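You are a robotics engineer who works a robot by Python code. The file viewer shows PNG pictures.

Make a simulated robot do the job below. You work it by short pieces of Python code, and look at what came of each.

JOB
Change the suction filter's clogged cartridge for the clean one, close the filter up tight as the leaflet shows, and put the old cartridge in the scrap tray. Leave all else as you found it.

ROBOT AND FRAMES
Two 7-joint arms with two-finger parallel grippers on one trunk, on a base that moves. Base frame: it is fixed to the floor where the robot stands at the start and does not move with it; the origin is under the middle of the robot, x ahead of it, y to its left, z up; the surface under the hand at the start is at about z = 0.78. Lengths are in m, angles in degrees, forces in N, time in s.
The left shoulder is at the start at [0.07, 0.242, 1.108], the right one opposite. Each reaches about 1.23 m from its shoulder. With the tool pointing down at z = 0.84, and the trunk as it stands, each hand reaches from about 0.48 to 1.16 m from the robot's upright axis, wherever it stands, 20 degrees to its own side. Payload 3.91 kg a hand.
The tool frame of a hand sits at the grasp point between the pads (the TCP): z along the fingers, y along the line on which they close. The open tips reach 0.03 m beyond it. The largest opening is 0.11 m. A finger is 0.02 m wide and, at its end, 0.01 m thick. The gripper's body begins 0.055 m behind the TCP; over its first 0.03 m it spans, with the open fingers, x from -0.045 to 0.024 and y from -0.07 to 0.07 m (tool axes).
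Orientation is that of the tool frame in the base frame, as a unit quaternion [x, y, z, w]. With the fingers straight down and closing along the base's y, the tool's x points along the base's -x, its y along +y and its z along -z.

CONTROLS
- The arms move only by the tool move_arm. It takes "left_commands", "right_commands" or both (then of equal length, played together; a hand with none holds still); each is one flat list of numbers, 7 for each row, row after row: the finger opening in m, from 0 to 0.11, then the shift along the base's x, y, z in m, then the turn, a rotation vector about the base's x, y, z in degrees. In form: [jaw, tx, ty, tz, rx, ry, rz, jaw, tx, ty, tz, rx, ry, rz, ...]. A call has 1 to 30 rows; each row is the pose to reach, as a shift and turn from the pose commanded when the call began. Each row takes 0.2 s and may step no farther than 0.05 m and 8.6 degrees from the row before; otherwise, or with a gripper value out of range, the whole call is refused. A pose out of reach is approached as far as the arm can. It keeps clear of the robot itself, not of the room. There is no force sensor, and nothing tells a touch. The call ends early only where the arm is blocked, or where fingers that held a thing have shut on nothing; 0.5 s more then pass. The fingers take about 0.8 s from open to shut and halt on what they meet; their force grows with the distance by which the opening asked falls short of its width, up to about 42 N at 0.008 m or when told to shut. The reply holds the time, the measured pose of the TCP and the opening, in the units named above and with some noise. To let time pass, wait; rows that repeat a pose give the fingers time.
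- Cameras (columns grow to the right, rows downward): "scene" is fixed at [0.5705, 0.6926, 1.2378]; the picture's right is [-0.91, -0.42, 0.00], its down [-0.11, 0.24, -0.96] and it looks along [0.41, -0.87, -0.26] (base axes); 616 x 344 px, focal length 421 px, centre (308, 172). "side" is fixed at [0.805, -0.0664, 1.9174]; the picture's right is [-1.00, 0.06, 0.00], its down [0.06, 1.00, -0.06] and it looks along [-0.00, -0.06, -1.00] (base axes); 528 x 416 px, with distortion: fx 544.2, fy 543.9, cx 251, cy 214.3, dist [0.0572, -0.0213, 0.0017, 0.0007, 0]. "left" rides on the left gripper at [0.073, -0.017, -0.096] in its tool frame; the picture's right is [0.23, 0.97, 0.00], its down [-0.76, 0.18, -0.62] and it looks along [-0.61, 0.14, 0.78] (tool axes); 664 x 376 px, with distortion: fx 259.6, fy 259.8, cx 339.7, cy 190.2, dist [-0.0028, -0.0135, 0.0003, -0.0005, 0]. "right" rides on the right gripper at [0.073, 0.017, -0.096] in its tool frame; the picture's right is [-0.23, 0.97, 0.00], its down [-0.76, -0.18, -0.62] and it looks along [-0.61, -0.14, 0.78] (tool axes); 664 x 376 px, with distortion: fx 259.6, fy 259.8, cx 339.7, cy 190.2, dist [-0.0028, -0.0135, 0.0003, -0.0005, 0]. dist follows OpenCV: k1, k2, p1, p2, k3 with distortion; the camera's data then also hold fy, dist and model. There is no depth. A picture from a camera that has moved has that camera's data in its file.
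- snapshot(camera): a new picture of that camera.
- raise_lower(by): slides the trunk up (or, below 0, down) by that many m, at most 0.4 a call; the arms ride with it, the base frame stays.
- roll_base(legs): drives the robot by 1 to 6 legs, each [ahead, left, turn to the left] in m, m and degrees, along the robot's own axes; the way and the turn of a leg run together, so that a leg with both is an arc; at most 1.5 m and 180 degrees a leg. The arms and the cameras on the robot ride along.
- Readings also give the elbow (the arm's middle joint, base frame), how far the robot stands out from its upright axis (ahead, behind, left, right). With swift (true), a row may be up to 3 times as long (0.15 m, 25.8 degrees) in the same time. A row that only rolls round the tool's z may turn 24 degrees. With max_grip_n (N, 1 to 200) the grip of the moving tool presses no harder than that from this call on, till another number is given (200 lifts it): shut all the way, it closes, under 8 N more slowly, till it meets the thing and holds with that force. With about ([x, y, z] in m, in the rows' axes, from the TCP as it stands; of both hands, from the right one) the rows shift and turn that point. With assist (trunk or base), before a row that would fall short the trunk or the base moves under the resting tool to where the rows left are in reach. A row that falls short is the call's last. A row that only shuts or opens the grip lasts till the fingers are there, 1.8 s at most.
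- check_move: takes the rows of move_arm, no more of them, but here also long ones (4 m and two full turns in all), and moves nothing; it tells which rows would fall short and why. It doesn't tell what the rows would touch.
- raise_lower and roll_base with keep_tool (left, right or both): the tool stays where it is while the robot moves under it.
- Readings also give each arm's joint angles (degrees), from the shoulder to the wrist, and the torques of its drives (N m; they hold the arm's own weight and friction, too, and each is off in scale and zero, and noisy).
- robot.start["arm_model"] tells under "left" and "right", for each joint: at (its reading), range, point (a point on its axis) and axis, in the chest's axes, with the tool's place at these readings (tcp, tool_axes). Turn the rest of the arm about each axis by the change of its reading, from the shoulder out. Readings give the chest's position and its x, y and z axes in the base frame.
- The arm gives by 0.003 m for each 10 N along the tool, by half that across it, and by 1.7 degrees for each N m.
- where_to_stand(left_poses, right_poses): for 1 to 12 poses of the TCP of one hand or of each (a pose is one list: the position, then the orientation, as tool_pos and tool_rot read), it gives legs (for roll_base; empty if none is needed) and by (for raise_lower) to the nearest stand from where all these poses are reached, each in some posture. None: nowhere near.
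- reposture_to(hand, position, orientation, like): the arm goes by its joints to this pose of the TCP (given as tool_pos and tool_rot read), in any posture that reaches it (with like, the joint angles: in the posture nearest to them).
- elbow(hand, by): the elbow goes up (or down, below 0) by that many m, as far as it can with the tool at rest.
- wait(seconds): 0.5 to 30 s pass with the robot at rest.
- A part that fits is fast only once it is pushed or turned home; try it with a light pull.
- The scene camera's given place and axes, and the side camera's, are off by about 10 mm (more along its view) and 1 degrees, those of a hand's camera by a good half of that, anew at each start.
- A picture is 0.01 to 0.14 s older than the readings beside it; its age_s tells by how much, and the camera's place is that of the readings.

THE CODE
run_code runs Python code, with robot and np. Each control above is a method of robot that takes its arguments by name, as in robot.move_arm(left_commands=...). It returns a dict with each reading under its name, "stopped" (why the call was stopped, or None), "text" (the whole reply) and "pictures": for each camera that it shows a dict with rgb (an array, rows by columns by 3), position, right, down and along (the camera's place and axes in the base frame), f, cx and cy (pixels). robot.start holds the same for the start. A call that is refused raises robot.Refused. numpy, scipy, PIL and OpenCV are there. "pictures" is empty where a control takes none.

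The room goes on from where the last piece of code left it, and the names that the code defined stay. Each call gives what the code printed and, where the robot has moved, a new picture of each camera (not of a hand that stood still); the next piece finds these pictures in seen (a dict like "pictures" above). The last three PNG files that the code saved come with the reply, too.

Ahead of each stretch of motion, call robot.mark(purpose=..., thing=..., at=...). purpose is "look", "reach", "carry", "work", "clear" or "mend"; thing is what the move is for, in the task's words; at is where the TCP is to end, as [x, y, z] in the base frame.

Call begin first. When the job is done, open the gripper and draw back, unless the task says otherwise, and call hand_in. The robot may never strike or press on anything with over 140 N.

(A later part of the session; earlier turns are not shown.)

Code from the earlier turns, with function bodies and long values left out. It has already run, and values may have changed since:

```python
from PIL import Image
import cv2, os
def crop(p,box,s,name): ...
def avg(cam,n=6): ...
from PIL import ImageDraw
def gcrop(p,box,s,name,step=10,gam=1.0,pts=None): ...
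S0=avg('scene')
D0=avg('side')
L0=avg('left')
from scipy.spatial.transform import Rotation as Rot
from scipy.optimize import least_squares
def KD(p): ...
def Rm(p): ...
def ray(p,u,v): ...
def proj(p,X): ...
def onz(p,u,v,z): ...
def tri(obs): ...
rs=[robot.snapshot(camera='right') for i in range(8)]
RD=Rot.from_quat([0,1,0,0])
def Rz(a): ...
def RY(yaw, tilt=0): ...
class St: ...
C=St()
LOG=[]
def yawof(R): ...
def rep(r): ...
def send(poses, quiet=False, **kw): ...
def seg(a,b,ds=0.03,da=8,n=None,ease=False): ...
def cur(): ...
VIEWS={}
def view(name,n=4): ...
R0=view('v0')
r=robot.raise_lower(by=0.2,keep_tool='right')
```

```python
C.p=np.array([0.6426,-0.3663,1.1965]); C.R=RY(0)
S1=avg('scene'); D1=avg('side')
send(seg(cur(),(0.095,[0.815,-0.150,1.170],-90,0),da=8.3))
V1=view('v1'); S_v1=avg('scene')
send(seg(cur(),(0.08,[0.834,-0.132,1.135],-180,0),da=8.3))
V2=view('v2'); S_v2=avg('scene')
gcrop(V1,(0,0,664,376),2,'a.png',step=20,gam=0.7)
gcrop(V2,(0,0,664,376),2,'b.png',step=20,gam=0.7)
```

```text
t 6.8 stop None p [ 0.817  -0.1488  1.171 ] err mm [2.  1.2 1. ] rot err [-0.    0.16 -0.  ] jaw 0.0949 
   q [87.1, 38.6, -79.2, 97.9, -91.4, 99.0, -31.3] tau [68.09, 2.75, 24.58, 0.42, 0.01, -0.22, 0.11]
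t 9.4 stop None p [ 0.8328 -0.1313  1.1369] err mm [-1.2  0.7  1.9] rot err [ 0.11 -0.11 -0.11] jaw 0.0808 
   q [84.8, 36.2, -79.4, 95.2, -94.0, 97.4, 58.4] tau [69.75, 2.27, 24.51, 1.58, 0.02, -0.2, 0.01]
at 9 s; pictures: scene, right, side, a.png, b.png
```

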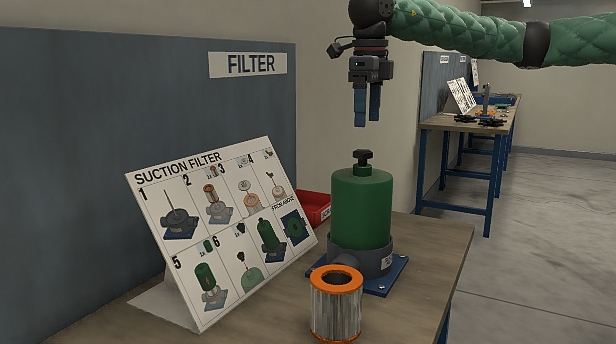

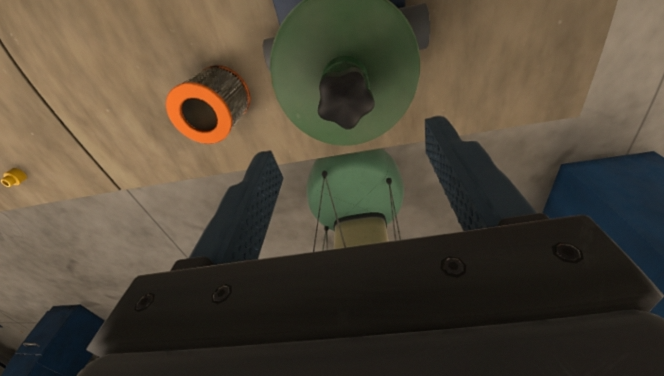

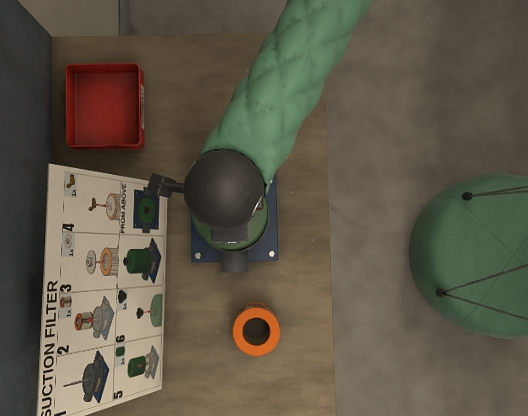

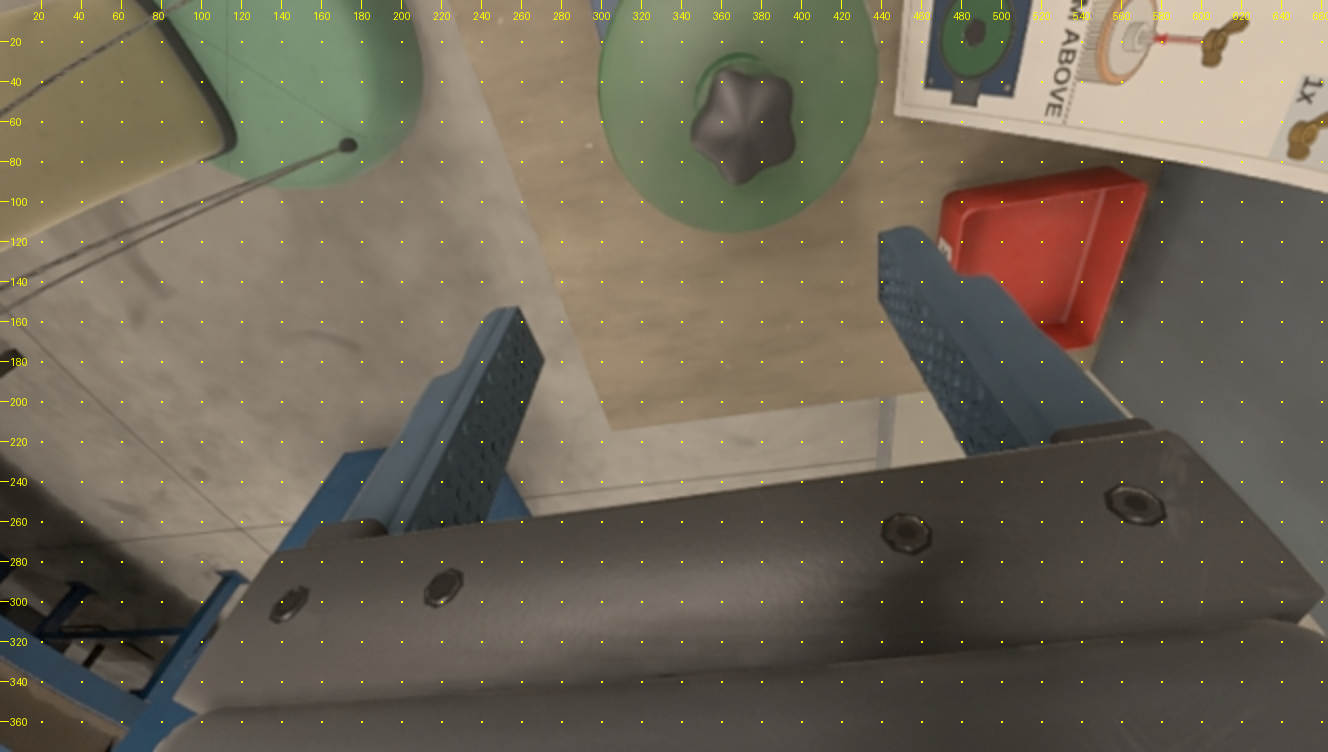

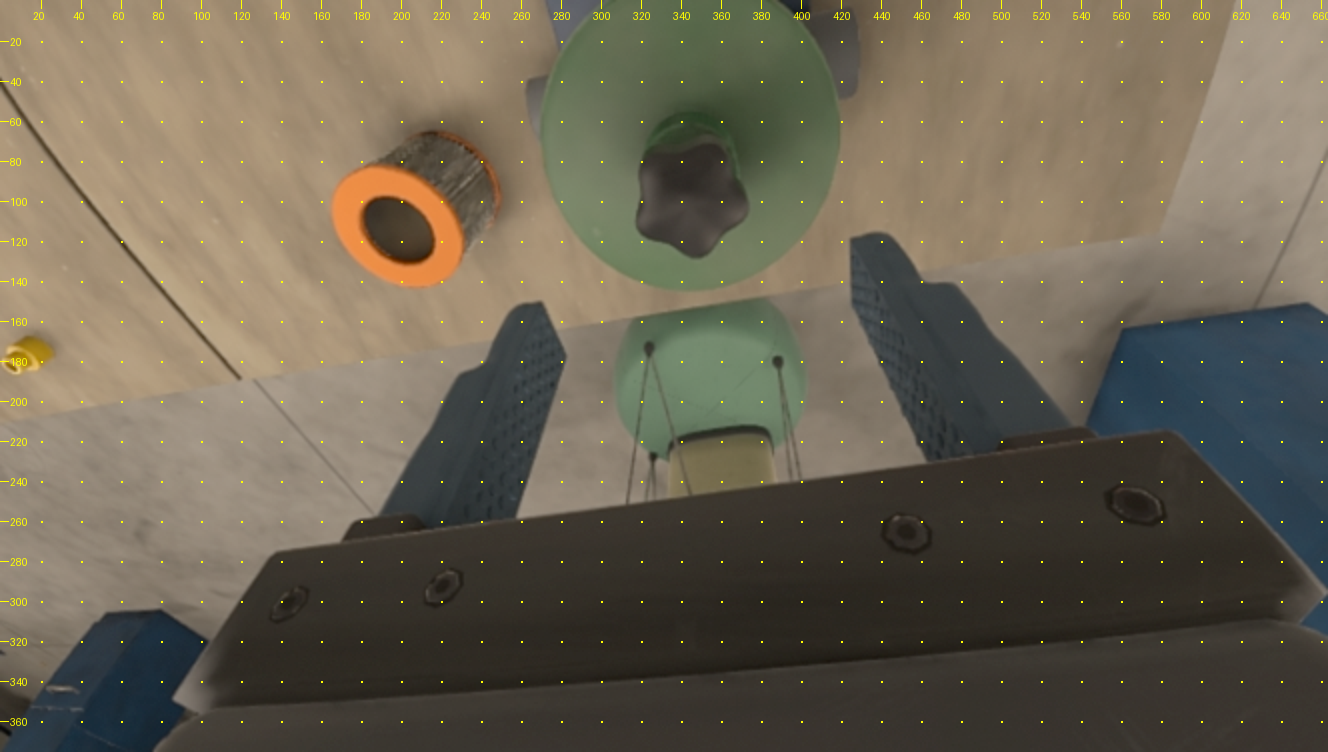

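```python
send(seg(cur(),(0.066,[0.834,-0.132,1.100],-271.3,0),da=8.4))
V3=view('v3'); S_v3=avg('scene')
gcrop(V3,(0,0,664,376),2,'a.png',step=20,gam=0.7)
gcrop(S_v3,(310,70,420,190),9,'b.png',gam=0.7)
for k,v in VIEWS.items():
    print(k, v['tR'].inv().apply(v['position']-v['tp']), v['tR'].inv().apply(v['along']), v['tR'].inv().apply(v['right']))
```

```text
t 12.0 stop None p [ 0.8334 -0.1307  1.1025] err mm [-0.6  1.3  2.5] rot err [-0.08 -0.08  0.  ] jaw 0.0661 
   q [80.8, 36.0, -77.8, 95.2, -97.5, 97.1, 149.3] tau [69.4, 4.64, 24.52, 1.93, 0.1, -0.2, 0.22]
v0 [ 0.0724  0.017  -0.0965] [-0.6086 -0.1415  0.7809] [-0.2279  0.9737 -0.0012]
v1 [ 0.0753  0.0158 -0.0949] [-0.6073 -0.1407  0.7819] [-0.225   0.9744  0.0005]
v2 [ 0.074   0.0146 -0.0958] [-0.6091 -0.1411  0.7804] [-0.2271  0.974  -0.0012]
v3 [ 0.0703  0.017  -0.0955] [-0.6056 -0.1408  0.7832] [-0.2273  0.9738 -0.0006]
at 12 s; pictures: scene, right, side, a.png, b.png
```

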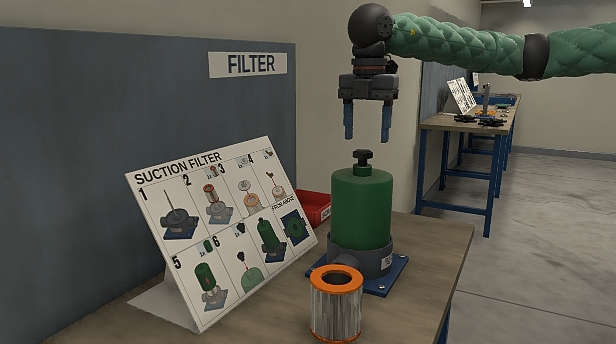

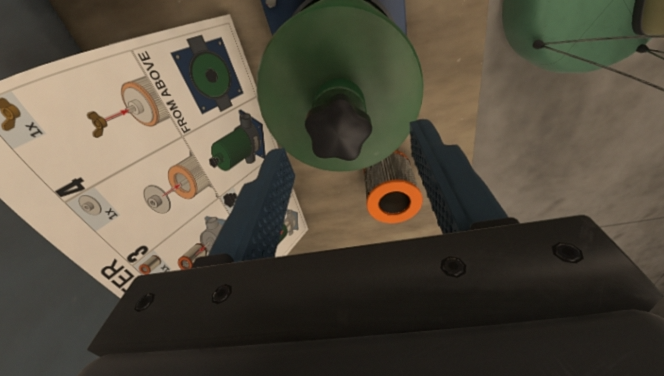

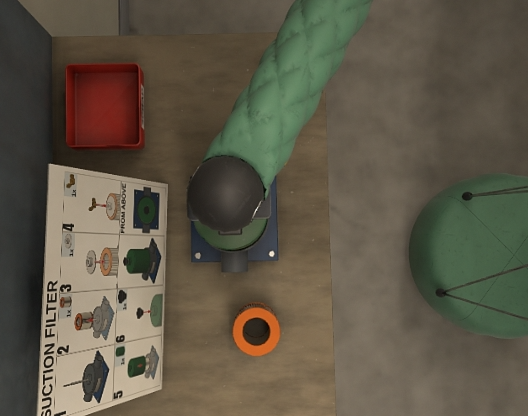

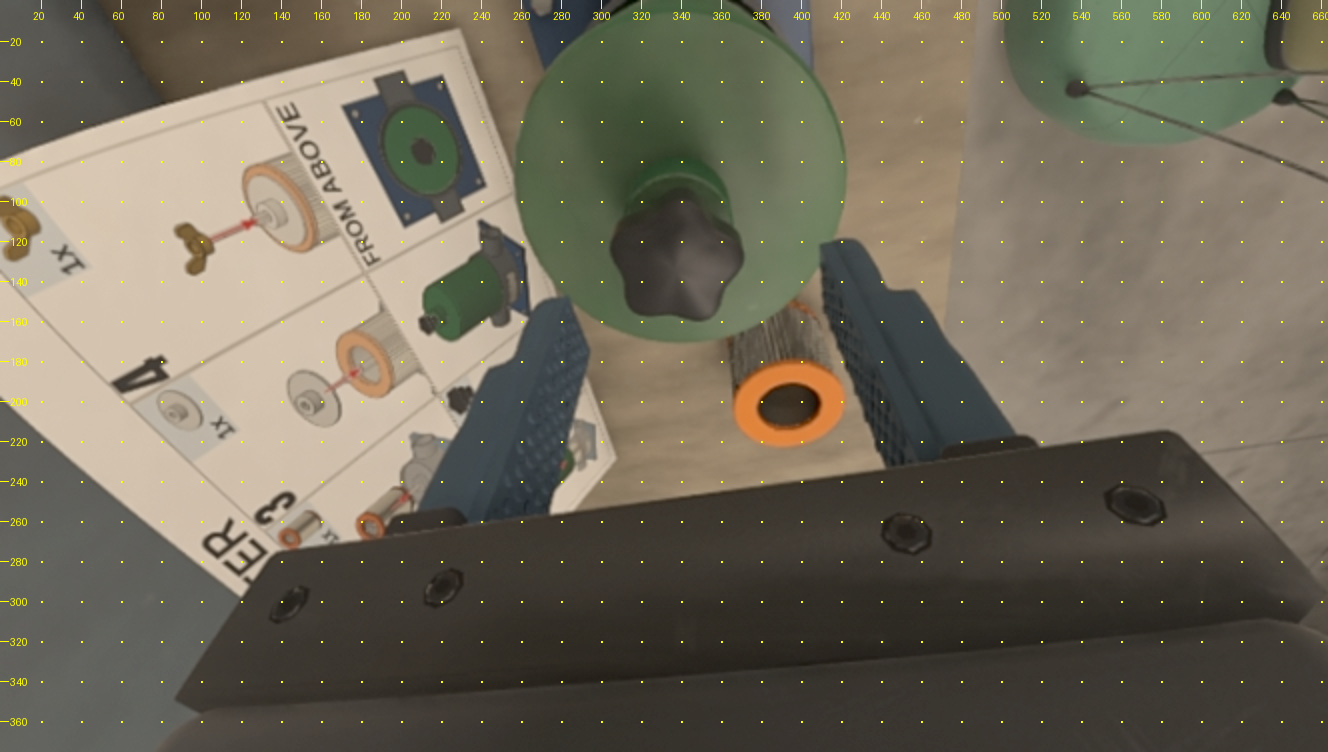

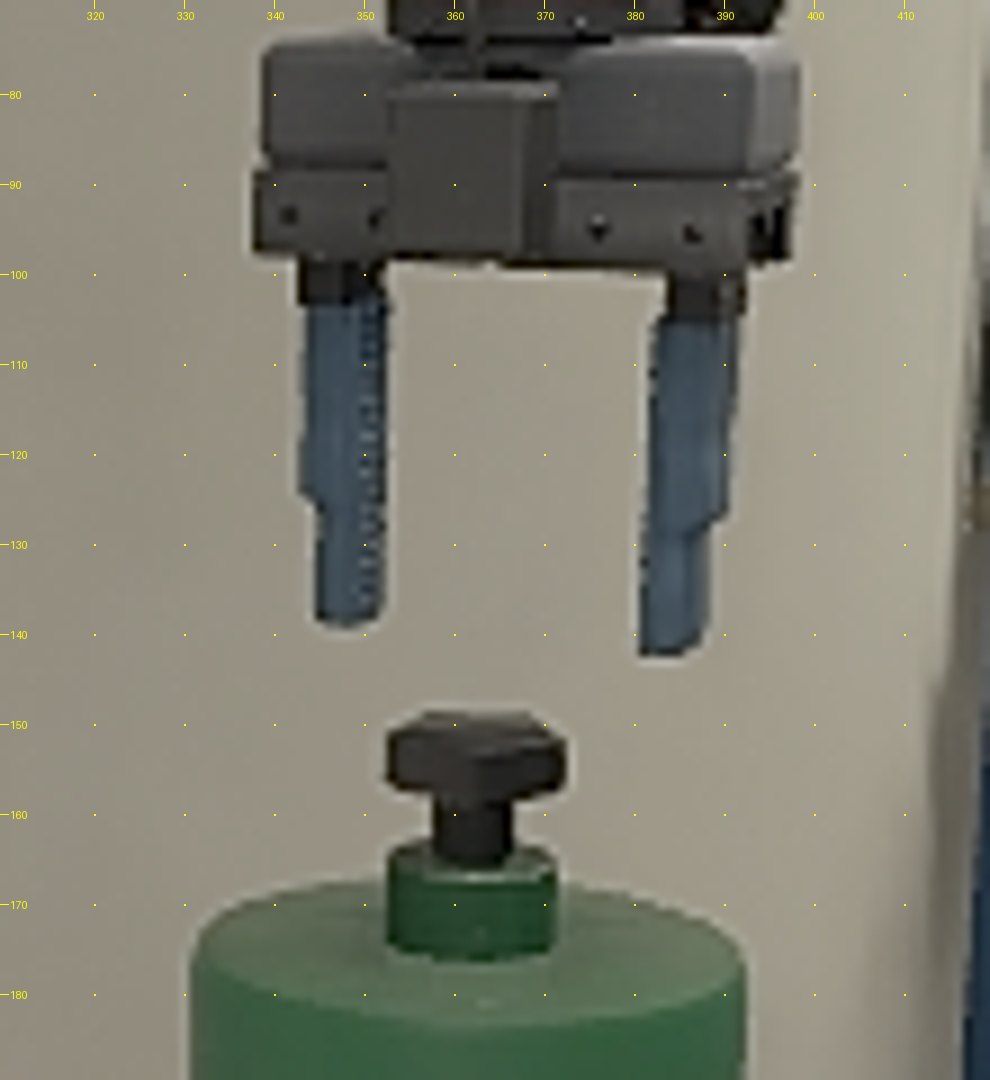

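```python
MP=np.array([0.073,0.017,-0.096])
al=np.array([-0.6076,-0.1410,0.7816]); ri=np.array([-0.2268,0.9739,0]); al/=np.linalg.norm(al); ri-=al*(ri@al); ri/=np.linalg.norm(ri)
MR=np.array([ri,np.cross(al,ri),al]).T
def toolpose(p):
    R=Rm(p)@MR.T; return p['position']-R@MP, R
for k,v in VIEWS.items():
    t,R=toolpose(v); print(k,t,(t-v['cp'])*1e3,(Rot.from_matrix(R)*v['cR'].inv()).as_rotvec(degrees=True))
def sheet(items,name,h=12,s=10,cols=5,gam=0.7):
    W=(2*h+1)*s
    im=Image.new('RGB',(cols*W,((len(items)-1)//cols+1)*W))
    for i,(lab,p,u,v) in enumerate(items):
        a=(255*(p['rgb']/255.)**gam).astype(np.uint8)
        M=np.array([[1/s,0,u-(W-1)/2/s],[0,1/s,v-(W-1)/2/s]])
        t=Image.fromarray(cv2.warpAffine(a,M,(W,W),flags=cv2.INTER_CUBIC|cv2.WARP_INVERSE_MAP))
        d=ImageDraw.Draw(t);c=(W-1)/2
        for e in [(c-14,c,c-5,c),(c+5,c,c+14,c),(c,c-14,c,c-5),(c,c+5,c,c+14)]: d.line(e,fill=(0,255,255))
        d.text((3,3),f'{lab} {u:.1f},{v:.1f}',fill=(255,255,0)); d.rectangle([0,0,W-1,W-1],outline=(0,0,0))
        im.paste(t,((i%cols)*W,(i//cols)*W))
    im.save(name)
IM={'S':S1,'D':D1,'v0':R0,'v1':V1,'v2':V2,'v3':V3}
PT={'tc':{'D':(323.3,31),'S':(475,225),'v0':(260.5,48),'v1':(304,214.5),'v2':(581,116)},
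 'lf1':{'D':(167.3,183.5),'S':(317.5,241),'v0':(439.3,176),'v1':(446.5,56.5),'v3':(229,13.5)},
 'lf2':{'D':(163,389),'S':(199.5,334),'v0':(627.5,155.5),'v3':(307.5,228)},
 'b--':{'S':(401.7,255.7),'D':(269.2,180),'v0':(445,87)},
 'b-+':{'S':(381,286),'D':(271,253),'v0':(532.3,71.5)},
 'b+-':{'D':(196.2,181.5),'v0':(441.3,157),'v3':(270,2)},
 'sp1':{'D':(291.3,191.5),'v0':(457.2,55.5),'v1':(293.5,71.5),'v3':(458,58.7)},
 'sp2':{'D':(247,69.3),'v0':(324,126),'v1':(392.5,163),'v2':(559.5,21)},
 'knob':{'D':(228.5,209),'v1':(371,63.5),'v2':(344.5,100),'v3':(337.5,131)},
}
sheet([(k+' '+c,IM[c],*uv) for k,d in PT.items() for c,uv in d.items()],'a.png',h=10,s=9,cols=7)
```

```text
v0 [ 0.6431 -0.366   1.1974] [ 0.7176 -0.0576  0.5476] [ 0.0262 -0.0796 -0.0798]
v1 [ 0.8159 -0.1465  1.1699] [ 0.865   3.5359 -0.0854] [0.0374 0.2084 0.0897]
v2 [ 0.8336 -0.1289  1.1368] [-0.365   3.1474  1.8356] [ 0.0954  0.0055 -0.1472]
v3 [ 0.8335 -0.1283  1.1018] [-0.5426  3.7098  1.83  ] [-0.2216 -0.0309 -0.0425]
at 12 s; pictures: a.png
```

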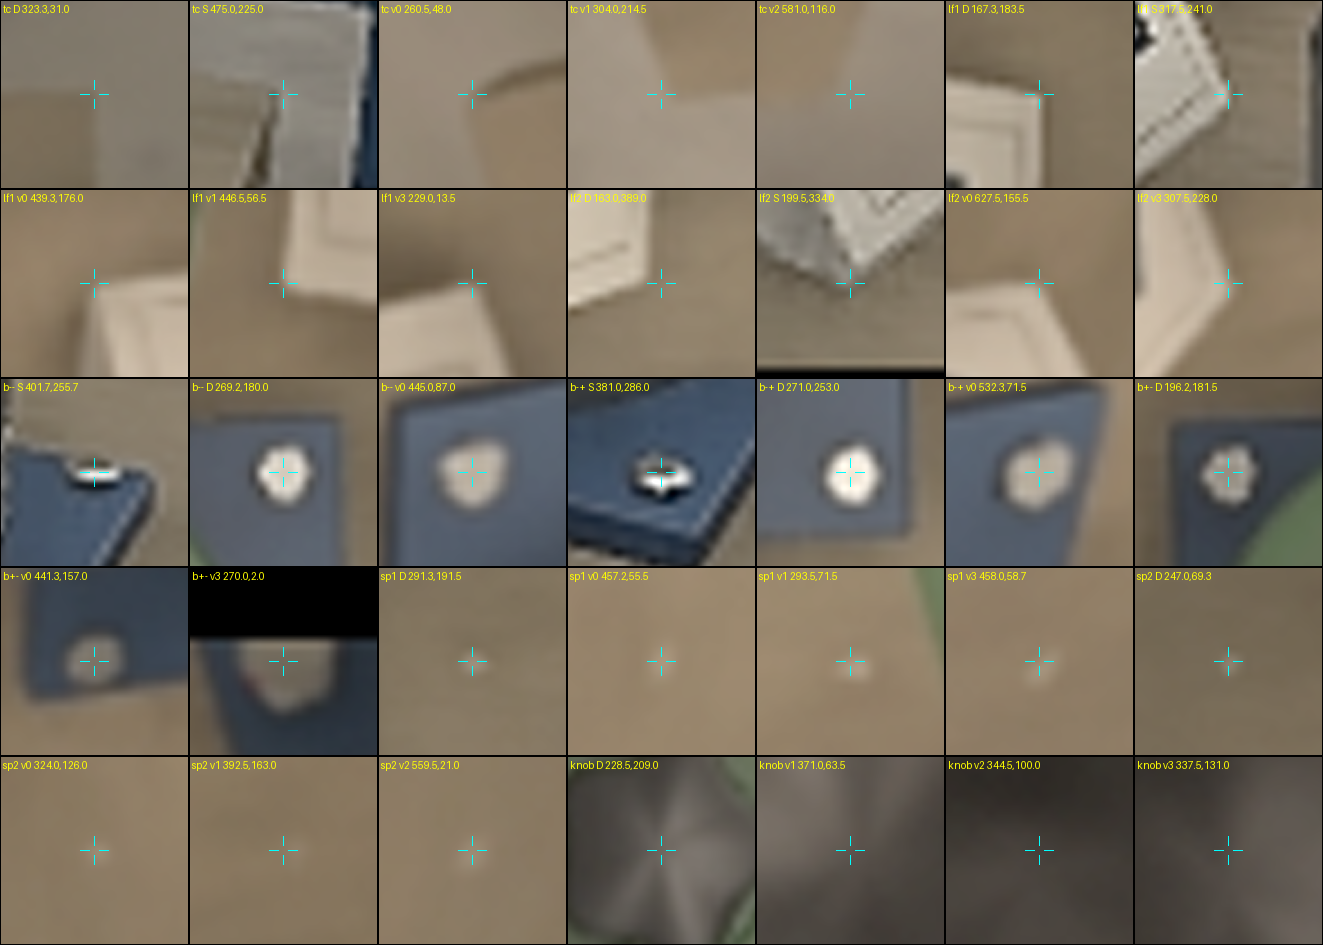

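```python
for r in [robot.start]+LOG:
    if 'right' in r['pictures']:
        t,R=toolpose(r['pictures']['right']); print(t, r['right_tool_pos'], r['chest position'], r['chest axes'][2], r['robot x, y, heading'])
print(toolpose(seen['right'])[0], toolpose(robot.snapshot(camera='right')['pictures']['right'])[0])
AM=robot.start['arm_model']['right']
def fk(q):
    R=np.eye(3);t=np.zeros(3)
    for i in range(7):
        ax=np.array(AM['axis'][i]);ax/=np.linalg.norm(ax);pt=np.array(AM['point'][i])
        Ri=Rot.from_rotvec(ax*np.radians(q[i]-AM['at'][i])).as_matrix()
        t=t+R@(pt-Ri@pt);R=R@Ri
    return R@np.array(AM['tcp'])+t, R@np.array(AM['tool_axes']).T
for r in [robot.start]+LOG:
    p,R=fk(r['right_joint angles']); A=np.array(r['chest axes']).T
    print(A@p+r['chest position'], r['right_tool_pos'])
gcrop(V3,(245,0,435,230),5,'a.png',gam=0.6)
gcrop(V2,(160,0,440,190),4.6,'b.png',gam=0.6)
```

```text
[ 0.6431 -0.366   1.1974] [0.6424, -0.3659, 1.1969] [0.0115, -0.0016, 1.1066] [0.0098, -0.0015, 1.0] [-0.0028, 0.0017, -0.1]
[ 0.8335 -0.1283  1.1018] [ 0.8335 -0.1283  1.1018]
[ 0.6323 -0.3638  1.204 ] [0.6424, -0.3659, 1.1969]
[ 0.6324 -0.366   1.203 ] [0.6428, -0.3666, 1.1962]
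[ 0.8057 -0.1455  1.1793] [0.817, -0.1488, 1.171]
[ 0.8234 -0.1277  1.1464] [0.8328, -0.1313, 1.1369]
[ 0.8238 -0.1295  1.1097] [0.8334, -0.1307, 1.1025]
at 12 s; pictures: a.png, b.png
```

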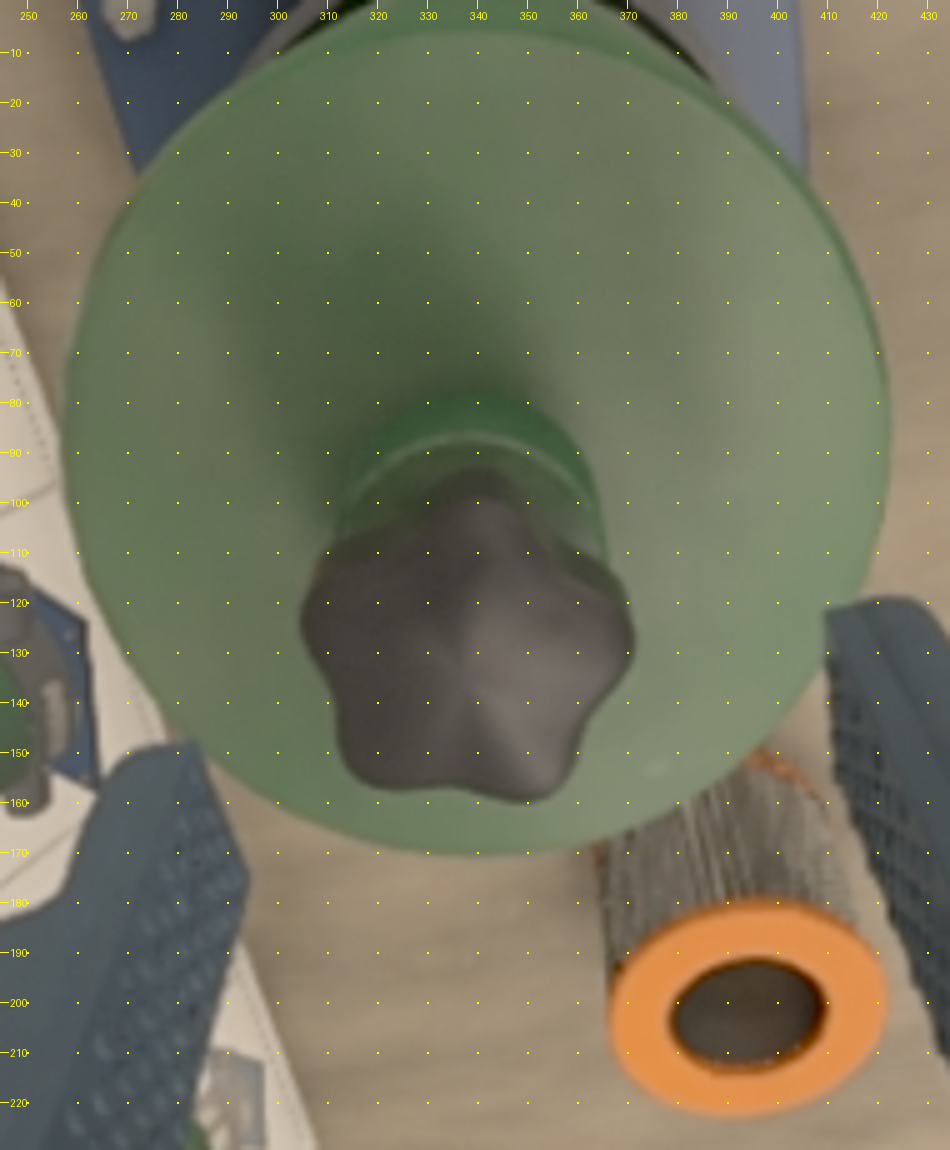

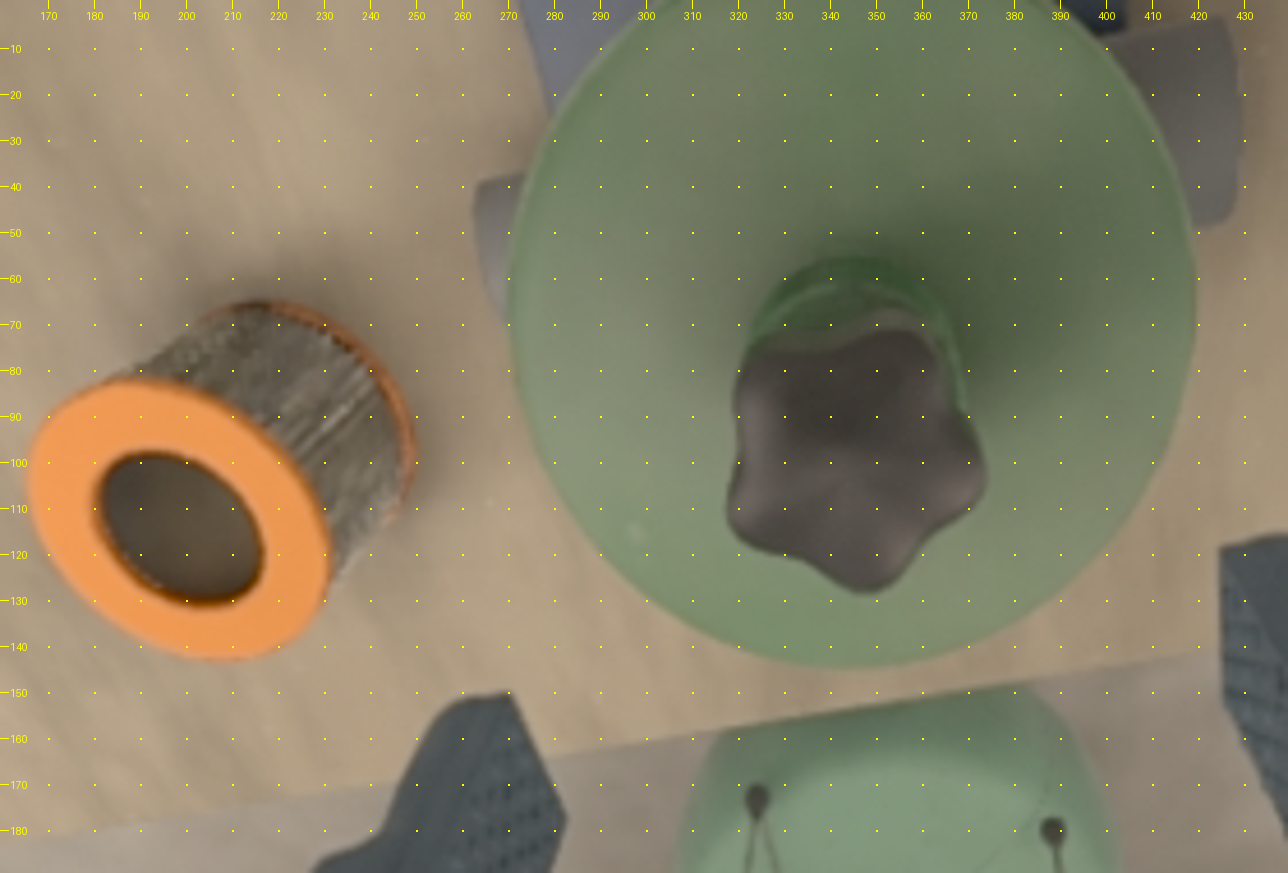

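```python
r=robot.wait(seconds=0.5); rep(r); print(toolpose(robot.snapshot(camera='right')['pictures']['right'])[0])
V3b=view('v3b'); print(np.abs(V3b['rgb'].astype(float)-V3['rgb']).mean())
g=lambda p:cv2.cvtColor(p['rgb'],cv2.COLOR_RGB2GRAY).astype(np.float32)
print(cv2.phaseCorrelate(g(V3)[0:140,100:400],g(V3b)[0:140,100:400]))
from scipy.ndimage import map_coordinates, gaussian_filter1d
def circ(c,r,a):
    a=np.radians(a); return np.c_[c[0]+r*np.cos(a),c[1]+r*np.sin(a),np.full(len(a),c[2])]
def chan(p,kind):
    a=p['rgb'].astype(float)
    if kind=='green': return (a[...,1]-a[...,0])
    if kind=='orange': return (a[...,0]-a[...,2])
    return a.mean(2)
def radial(p,kind,c,r0,r1,angs,sign=-1,ell=(1,1)):
    I=chan(p,kind);out=[]
    for a in np.radians(angs):
        rr=np.arange(r0,r1,0.1);u=c[0]+rr*np.cos(a)*ell[0];v=c[1]+rr*np.sin(a)*ell[1]
        ok=(u>1)&(v>1)&(u<I.shape[1]-2)&(v<I.shape[0]-2)
        if ok.mean()<0.9: continue
        d=gaussian_filter1d(map_coordinates(I,[v,u],order=1,mode='nearest'),7,order=1)*sign
        k=np.argmax(d); out.append((u[k],v[k]))
    return np.array(out)
ED={}
ED['bowl','v3']=radial(V3,'green',(339,87),74,92,np.r_[0:20:5,50:125:5,145:205:5])
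ED['bowl','v2']=radial(V2,'green',(344.5,65),66,88,np.r_[-15:200:6])
ED['bowl','v1']=radial(V1,'green',(368,40),60,84,np.r_[-15:195:6])
ED['bowl','D']=radial(D1,'green',(229.3,211),33,42,np.r_[170:190:5,255:290:5])
ED['cin','v3']=radial(V3,'orange',(394,202.5),8,20,np.r_[0:360:15],1)
ED['cin','v2']=radial(V2,'orange',(198.5,114),10,25,np.r_[0:360:15],1)
ED['cin','D']=radial(D1,'orange',(255.8,331),9,19,np.r_[0:360:15],1)
ED['cout','v3']=radial(V3,'orange',(394,201),18,33,np.r_[0:360:15])
ED['cout','v2']=radial(V2,'orange',(198.5,112),23,42,np.r_[0:360:15])
ED['cout','D']=radial(D1,'orange',(255.8,331),20,29,np.r_[0:360:15])
ED['cout','S']=radial(S1,'orange',(336.2,277.5),21,33,np.r_[0:360:15],ell=(1,.55))
ED['cout','v0']=radial(R0,'orange',(646,93),19,42,np.r_[75:290:10])
def allpts(c): return np.vstack([e for (n,k),e in ED.items() if k==c])
gcrop(V3,(245,0,435,230),4,'a.png',gam=0.6,pts=allpts('v3'))
gcrop(V2,(160,0,440,190),4,'b.png',gam=0.6,pts=allpts('v2'))
FT={'v0':[(245.5,154.5),(260,181),(453.5,113),(453,146)],'v1':[(258,152),(271,179),(438,115),(438,148.5)],'v2':[(270.5,150),(282.7,177.5),(424.5,118.5),(425,152)],'v3':[(283.3,147.5),(294.7,175.5),(409,121.5),(411.5,154)]}
sheet([(c,IM[c],*uv) for c,l in FT.items() for uv in l],'c.png',h=10,s=10,cols=4,gam=0.5)
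```

```text
t 12.5 stop None p [ 0.8337 -0.1305  1.1029] err mm [-0.3  1.5  2.9] rot err [-0.08 -0.08  0.  ] jaw 0.0661 
   q [80.8, 36.0, -77.8, 95.2, -97.5, 97.1, 149.1] tau [69.46, 4.01, 24.28, 2.32, 0.05, -0.24, 0.15]
[ 0.8344 -0.1287  1.1013]
1.108605966418867
((0.22730343557918786, 0.07920097770708878), 0.9701024969418843)
at 12 s; pictures: scene, side, a.png, b.png, c.png
```

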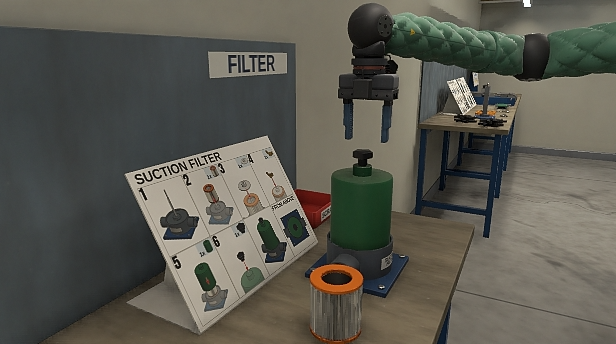

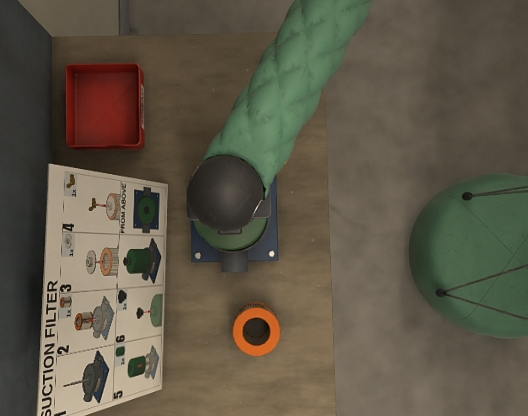

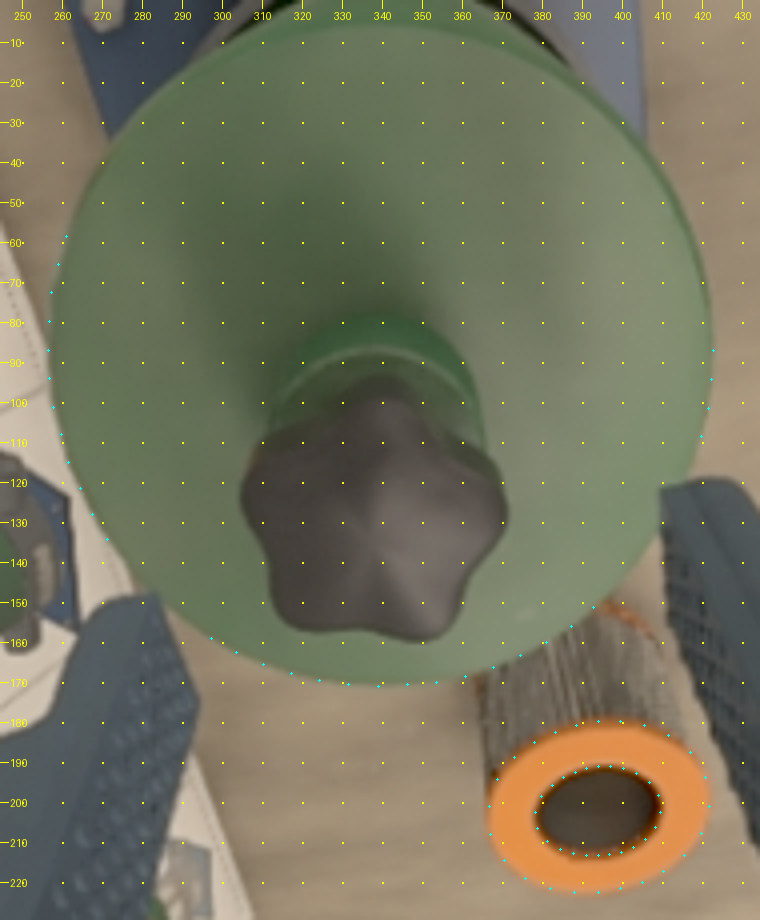

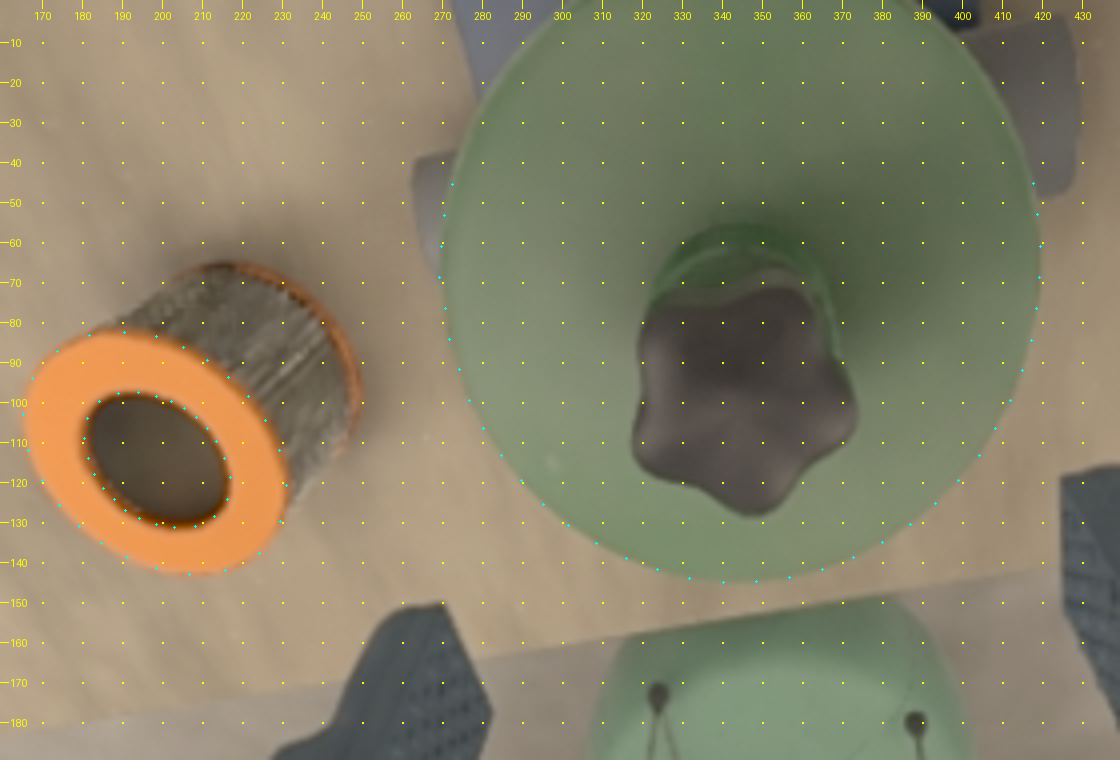

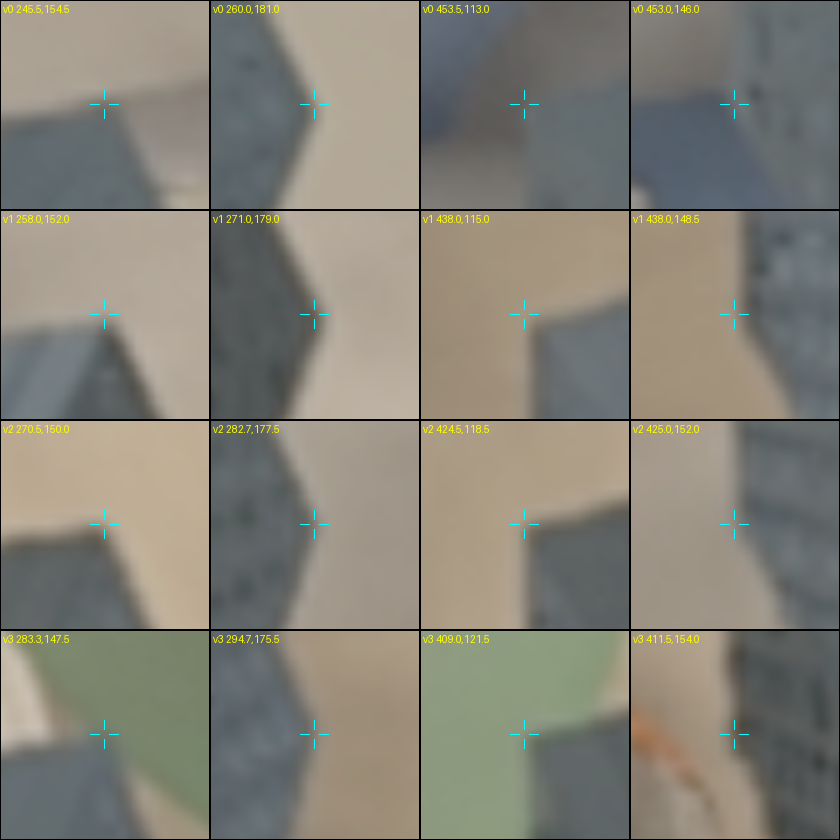

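```python
PT={'tc':{'D':(323.3,30.8),'S':(474.3,224.8),'v0':(259.8,48.3),'v1':(304,215.2),'v2':(580.3,116)},
 'lf1':{'D':(167.5,183.7),'S':(317.5,241.5),'v0':(439.3,176.2),'v1':(446.5,57.2),'v3':(229.3,13.5)},
 'lf2':{'D':(161.5,388.7),'S':(200,333),'v0':(627.5,155.3),'v3':(308,228.7)},
 'b--':{'S':(401.7,255.7),'D':(269.2,180.2),'v0':(445.2,87.2)},
 'b-+':{'S':(381.2,286),'D':(271.2,253.3),'v0':(532.4,71.7)},
 'b+-':{'D':(196.2,181.7),'v0':(441.4,156.8)},
 'sp1':{'D':(291.4,191.7),'v0':(457.2,55.6),'v1':(293.9,72),'v3':(458.1,59.5)},
 'sp2':{'D':(247.2,69.5),'v0':(324.3,126.2),'v1':(392.8,163.2),'v2':(559.6,21.5)}}
FT={'v0':[(246.7,154.5),(260.5,181.5),(453.8,112),(453,146)],'v1':[(258.6,152.5),(272,179.7),(438.8,115.7),(438.8,149.5)],'v2':[(270.6,150.4),(283.1,177.8),(424.6,119),(425.3,152)],'v3':[(283.3,148),(294.9,175.8),(409.4,122),(411.5,154.5)]}
def adj(p,d):
    q=dict(p); R=Rot.from_rotvec(d[3:6]).as_matrix()@Rm(p); q['position']=p['position']+d[:3]; q['right'],q['down'],q['along']=R.T; return q
def handcam(p,m,d=np.zeros(6),t=None,R=None):
    if t is None: t,R=toolpose(p)
    t=t+d[:3];R=Rot.from_rotvec(d[3:6]).as_matrix()@R
    q=dict(p); q['position']=t+R@(MP+m[:3]); q['right'],q['down'],q['along']=(R@Rot.from_rotvec(m[3:6]).as_matrix()@MR).T; q['T']=t;q['TR']=R; return q
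def rays(p,uv):
    K,D=KD(p); x=cv2.undistortPoints(np.array(uv,float).reshape(-1,1,2),K,D)[:,0]
    return np.c_[x,np.ones(len(x))]@Rm(p).T
def onzs(p,uv,z):
    d=rays(p,uv); s=(z-p['position'][2])/d[:,2]; return p['position']+d*s[:,None]
def cres(p,uv,c,r):
    X=onzs(p,uv,c[2]); a=np.degrees(np.arctan2(X[:,1]-c[1],X[:,0]-c[0]))
    P0=proj(p,circ(c,r,a));P1=proj(p,circ(c,r,a+.1));t=P1-P0;t/=np.linalg.norm(t,axis=1)[:,None]
    e=np.array(uv)-P0; return e[:,0]*t[:,1]-e[:,1]*t[:,0]
names=list(PT); HV=['v0','v1','v2','v3']
def unpack(x,src):
    m=x[:6];cams={'S':adj(S1,x[6:12]),'D':adj(D1,x[12:18])}
    for i,v in enumerate(HV):
        p=IM[v]
        cams[v]=handcam(p,m,x[18+6*i:24+6*i]) if src=='cam' else handcam(p,m,x[18+6*i:24+6*i],p['tp'],p['tR'].as_matrix())
    return m,cams,x[42:46],x[46:51],x[51:55],x[55:].reshape(-1,3)
def resid(x,src,det=False):
    m,cams,bowl,cart,f,X=unpack(x,src);o={}
    o['prior']=np.r_[m[:3]/.005,m[3:]/.01,x[6:9]/.01,x[9:12]/.017,x[12:15]/.012,x[15:18]/.017,(x[18:42].reshape(4,6)/[.0006,.0006,.0006,.002,.002,.002]).ravel(),(f-[0,.0095,.03,0])/[.001,.002,.002,.001]]
    for n,Xi in zip(names,X): o[n]=np.concatenate([(proj(cams[c],Xi)[0]-uv)/.4 for c,uv in PT[n].items()])
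    o['flat']=np.array([X[0,2]-X[6,2],X[0,2]-X[7,2],X[1,2]-X[2,2],X[3,2]-X[4,2],X[3,2]-X[5,2]])/.0007
    for (n,c),e in ED.items():
        cc,r={'bowl':(bowl[:3],bowl[3]),'cin':(cart[:3],cart[3]),'cout':(cart[:3],cart[4])}[n]
        o[n+c]=cres(cams[c],e,cc,r)/(0.5 if n=='bowl' else 1.0)
    tc=handcam(V3,m,t=np.zeros(3),R=np.eye(3))
    for v in HV:
        h=IM[v]['jaw']/2+f[3]; F=[[f[0]+f[1],-h,f[2]],[f[0]-f[1],-h,f[2]],[f[0]+f[1],h,f[2]],[f[0]-f[1],h,f[2]]]
        o['ft'+v]=((proj(tc,F)-FT[v])/.8).ravel()
    return o if det else np.concatenate(list(o.values()))
x0=np.r_[np.zeros(42),.834,-.132,.997,.063,.80,.088,.877,.026,.046,0,.0095,.03,0,np.concatenate([tri([(IM[c],*uv) for c,uv in PT[n].items()])[0] for n in names])]
SOL={}
for src in ['cam','read']:
    s=least_squares(resid,x0,args=(src,),loss='soft_l1',x_scale=0.001); SOL[src]=s.x
    m,cams,bowl,cart,f,X=unpack(s.x,src); sd=np.sqrt(np.diag(np.linalg.inv(s.jac.T@s.jac)))
    print(src,s.cost,'\nm',m,sd[:6],'\nS',s.x[6:12],'D',s.x[12:18],'\nviews',s.x[18:42].reshape(4,6),'\nbowl',bowl,sd[42:46],'cart',cart,'f',f,sd[51:55],'\n',dict(zip(names,X)))
    print({k:round(float(np.sqrt(np.mean(v**2))),2) for k,v in resid(s.x,src,True).items()})
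    print('bowl rel. v3',bowl[:3]-cams['v3']['T'])
```

```text
cam 425.81673441883026 
m [-0.0018 -0.0033  0.0009  0.016   0.0022 -0.0031] [0.0009 0.0003 0.0021 0.0014 0.0025 0.0025] 
S [ 0.0061  0.0013 -0.0034 -0.0009  0.0035  0.0069] D [-0.0083  0.0049  0.007  -0.0003 -0.0089  0.0038] 
views [[-0.0002  0.0003 -0.0001 -0.0002  0.0023  0.0006]
 [ 0.0005 -0.0001  0.0006 -0.0006 -0.0005 -0.0001]
 [-0.0002 -0.     -0.0004 -0.0002  0.0004 -0.0006]
 [ 0.     -0.0002  0.0001  0.0004 -0.0007  0.0013]] 
bowl [ 0.84   -0.128   0.9931  0.0648] [0.0005 0.0004 0.0025 0.0005] cart [0.8061 0.0953 0.8742 0.0256 0.0459] f [0.0002 0.0097 0.0299 0.001 ] [0.0008 0.0002 0.0018 0.0005] 
 {'tc': array([ 0.6256, -0.5192,  0.7759]), 'lf1': array([ 0.9756, -0.2083,  0.7821]), 'lf2': array([1.0058, 0.2138, 0.782 ]), 'b--': array([ 0.7604, -0.2017,  0.793 ]), 'b-+': array([ 0.7654, -0.0491,  0.7932]), 'b+-': array([ 0.9132, -0.2072,  0.793 ]), 'sp1': array([ 0.7143, -0.176 ,  0.7761]), 'sp2': array([ 0.7938, -0.4446,  0.7758])}
{'prior': 0.5, 'tc': 1.21, 'lf1': 0.37, 'lf2': 0.44, 'b--': 0.37, 'b-+': 0.23, 'b+-': 0.12, 'sp1': 72.51, 'sp2': 31.13, 'flat': 0.23, 'bowlv3': 0.43, 'bowlv2': 0.39, 'bowlv1': 0.36, 'bowlD': 0.61, 'cinv3': 0.37, 'cinv2': 0.25, 'cinD': 0.28, 'coutv3': 0.38, 'coutv2': 0.36, 'coutD': 0.47, 'coutS': 0.91, 'coutv0': 0.55, 'ftv0': 0.64, 'ftv1': 0.25, 'ftv2': 0.27, 'ftv3': 0.34}
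bowl rel. v3 [ 0.0065  0.0005 -0.1088]
read 423.43142865483173 
m [-0.0019 -0.003   0.0013  0.0168  0.0025 -0.0006] [0.0009 0.0003 0.0021 0.0014 0.0025 0.0025] 
S [ 0.0077 -0.0007 -0.0038 -0.0013  0.0025  0.005 ] D [-0.0081  0.0008  0.0061  0.0017 -0.009   0.0016] 
views [[ 0.0001  0.      0.0002  0.0002 -0.0005 -0.0006]
 [-0.0003  0.      0.0001  0.0006  0.0003  0.0005]
 [ 0.0001  0.     -0.0002  0.0001  0.0005 -0.0012]
 [ 0.     -0.0001 -0.0001 -0.0006 -0.0001  0.0013]] 
bowl [ 0.8401 -0.1302  0.9937  0.0647] [0.0004 0.0004 0.0025 0.0005] cart [0.8067 0.0933 0.8745 0.0256 0.0458] f [0.0004 0.0096 0.0298 0.0008] [0.0008 0.0002 0.0019 0.0005] 
 {'tc': array([ 0.6254, -0.5195,  0.7768]), 'lf1': array([ 0.9752, -0.2103,  0.7829]), 'lf2': array([1.0065, 0.2112, 0.7827]), 'b--': array([ 0.7604, -0.2031,  0.7937]), 'b-+': array([ 0.7658, -0.0508,  0.7939]), 'b+-': array([ 0.913 , -0.2089,  0.7937]), 'sp1': array([ 0.7144, -0.1775,  0.777 ]), 'sp2': array([ 0.7935, -0.4455,  0.7766])}
{'prior': 0.42, 'tc': 1.3, 'lf1': 0.61, 'lf2': 0.39, 'b--': 0.35, 'b-+': 0.21, 'b+-': 0.21, 'sp1': 72.25, 'sp2': 30.84, 'flat': 0.27, 'bowlv3': 0.44, 'bowlv2': 0.42, 'bowlv1': 0.35, 'bowlD': 0.62, 'cinv3': 0.36, 'cinv2': 0.24, 'cinD': 0.27, 'coutv3': 0.38, 'coutv2': 0.37, 'coutD': 0.48, 'coutS': 0.92, 'coutv0': 0.54, 'ftv0': 0.58, 'ftv1': 0.23, 'ftv2': 0.29, 'ftv3': 0.3}
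bowl rel. v3 [ 0.0067  0.0006 -0.1087]
at 12 s; pictures: none, as the robot has not moved
```

```python
o=resid(SOL['read'],'read',True); print(o['sp1'],o['sp2'],o['tc'])
for n in ['sp1','sp2']:
    e=np.linalg.norm(o[n].reshape(-1,2),axis=1)
    for c,ee in zip(list(PT[n]),e):
        if ee>8: del PT[n][c]
s=least_squares(resid,SOL['read'],args=('read',),loss='soft_l1',x_scale=0.001); XS=s.x
M,cams,bowl,cart,f,X=unpack(XS,'read'); print(s.cost,M,bowl,cart,f,X[:,2])
dS=XS[6:12];dD=XS[12:18]
def hc(p): return handcam(p,M,t=p['tp'],R=p['tR'].as_matrix())
AX=bowl[:2].copy()
def hz(cam,u,v,ax=None):
    ax=AX if ax is None else ax
    o,d=ray(cam,u,v); s=((ax-o[:2])@d[:2])/(d[:2]@d[:2]); X=o+s*d; n=np.array([-d[1],d[0]])/np.linalg.norm(d[:2]); return X[2],(X[:2]-ax)@n
cS=cams['S']
for lab,uv in {'knob top':(362.3,150.3),'knob L top':(352.5,151.5),'knob L bot':(352.5,156),'knob R':(372.3,153),'stem L':(357.5,162),'stem R':(366.3,162),'hub top L':(352.5,165),'hub top R':(371.3,165.5),'hub bot L':(352.5,173.5),'hub bot R':(371.3,174),'bowl L':(330.5,175.5),'bowl R':(392.3,176.5),'base rim L':(326.5,234),'base rim R':(392.5,237)}.items(): print(lab,np.round(hz(cS,*uv),4))
import matplotlib; matplotlib.use('Agg')
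```

```text
[   0.5594    0.465     0.7594   -0.6171   -0.1895   -0.6791  -71.7161 -191.3367] [ -0.8715   0.4421   0.4914  -0.4217 -73.1391  47.5173   0.1357  -0.3764] [-0.0801 -0.6553  0.1571 -0.4023 -0.345   0.6873  2.5479 -0.1188 -2.4786  1.7688]
40.38496617080422 [-0.0024 -0.0032  0.0017  0.0159  0.0029 -0.0005] [ 0.84   -0.1302  0.9945  0.0643] [0.8068 0.0928 0.875  0.0255 0.0458] [0.0003 0.0096 0.0298 0.0007] [0.7769 0.7831 0.783  0.7939 0.7942 0.794  0.777  0.7769]
knob top [1.0484 0.0008]
knob L top [1.0453 0.0209]
knob L bot [1.0357 0.0206]
knob R [ 1.0435 -0.0199]
stem L [1.0232 0.0099]
stem R [ 1.0238 -0.0084]
hub top L [1.0164 0.02  ]
hub top R [ 1.0167 -0.019 ]
hub bot L [0.9979 0.0195]
hub bot R [ 0.9984 -0.0198]
bowl L [0.9929 0.0657]
bowl R [ 0.9959 -0.0631]
base rim L [0.8593 0.0722]
base rim R [ 0.861 -0.071]
Traceback (most recent call last):
  File "code12", line 17, in <module>
    import matplotlib; matplotlib.use('Agg')
    ^^^^^^^^^^^^^^^^^
ModuleNotFoundError: No module named 'matplotlib'
at 12 s; pictures: none, as the robot has not moved
```

```python
def knobfit(cam,c,z,r0,r1,angs=np.r_[0:360:5]):
    e=radial(cam,'green',c,r0,r1,angs,1); X=onzs(cam,e,z)[:,:2]
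    def f(x):
        d=X-x[:2];a=np.arctan2(d[:,1],d[:,0]);return (np.hypot(*d.T)-(x[2]+x[3]*np.cos(5*a)+x[4]*np.sin(5*a)))/.0004
    s=least_squares(f,[*X.mean(0),.019,0,0],loss='soft_l1',x_scale=.001);x=s.x
    print('c',x[:2],'r',x[2].round(4),'amp',np.hypot(x[3],x[4]).round(4),'lobe',(np.degrees(np.arctan2(x[4],x[3]))/5%72).round(1),'rms',np.std(s.fun).round(2)); return e
for z in (1.04,1.045):
    e1=knobfit(cams['v1'],(371,61),z,18,34);e2=knobfit(cams['v2'],(344,98),z,19,35);e3=knobfit(cams['v3'],(337,129),z,24,40)
def topview(cam,c,z,half,res,name=None,gam=.6):
    n=int(2*half/res); g=(np.arange(n)-(n-1)/2)*res
    # picture up = +x, left = +y
    Xg,Yg=np.meshgrid(c[0]-g,c[1]-g,indexing='ij'); uv=proj(cam,np.c_[Xg.ravel(),Yg.ravel(),np.full(n*n,z)]).reshape(n,n,2).astype(np.float32)
    a=cv2.remap((255*(cam['rgb']/255.)**gam).astype(np.uint8),uv[...,0],uv[...,1],cv2.INTER_CUBIC)
    im=Image.fromarray(a);d=ImageDraw.Draw(im);m=(n-1)/2
    for k in np.arange(-int(half/.01),int(half/.01)+1):
        for l in np.arange(-int(half/.01),int(half/.01)+1):
            d.ellipse([m+k*.01/res-1,m+l*.01/res-1,m+k*.01/res+1,m+l*.01/res+1],fill=(255,255,0) if (k or l) else (255,0,0))
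    if name: im.save(name)
    return im
def hcat(ims,name):
    W=sum(i.width for i in ims);o=Image.new('RGB',(W,max(i.height for i in ims)));x=0
    for i in ims:o.paste(i,(x,0));x+=i.width
    o.save(name)
hcat([topview(cams[k],AX,1.044,.035,.0002) for k in ['v1','v2','v3','D']],'a.png')
```

```text
c [ 0.8405 -0.1321] r 0.0202 amp 0.0022 lobe 33.8 rms 1.74
c [ 0.838  -0.1299] r 0.0207 amp 0.0021 lobe 33.0 rms 1.87
c [ 0.8405 -0.1287] r 0.0217 amp 0.0017 lobe 31.4 rms 3.4
c [ 0.8402 -0.1309] r 0.0198 amp 0.0022 lobe 33.8 rms 1.7
c [ 0.8397 -0.1303] r 0.0202 amp 0.0021 lobe 33.0 rms 1.82
c [ 0.8398 -0.131 ] r 0.021 amp 0.0017 lobe 31.4 rms 3.29
at 12 s; pictures: a.png
```

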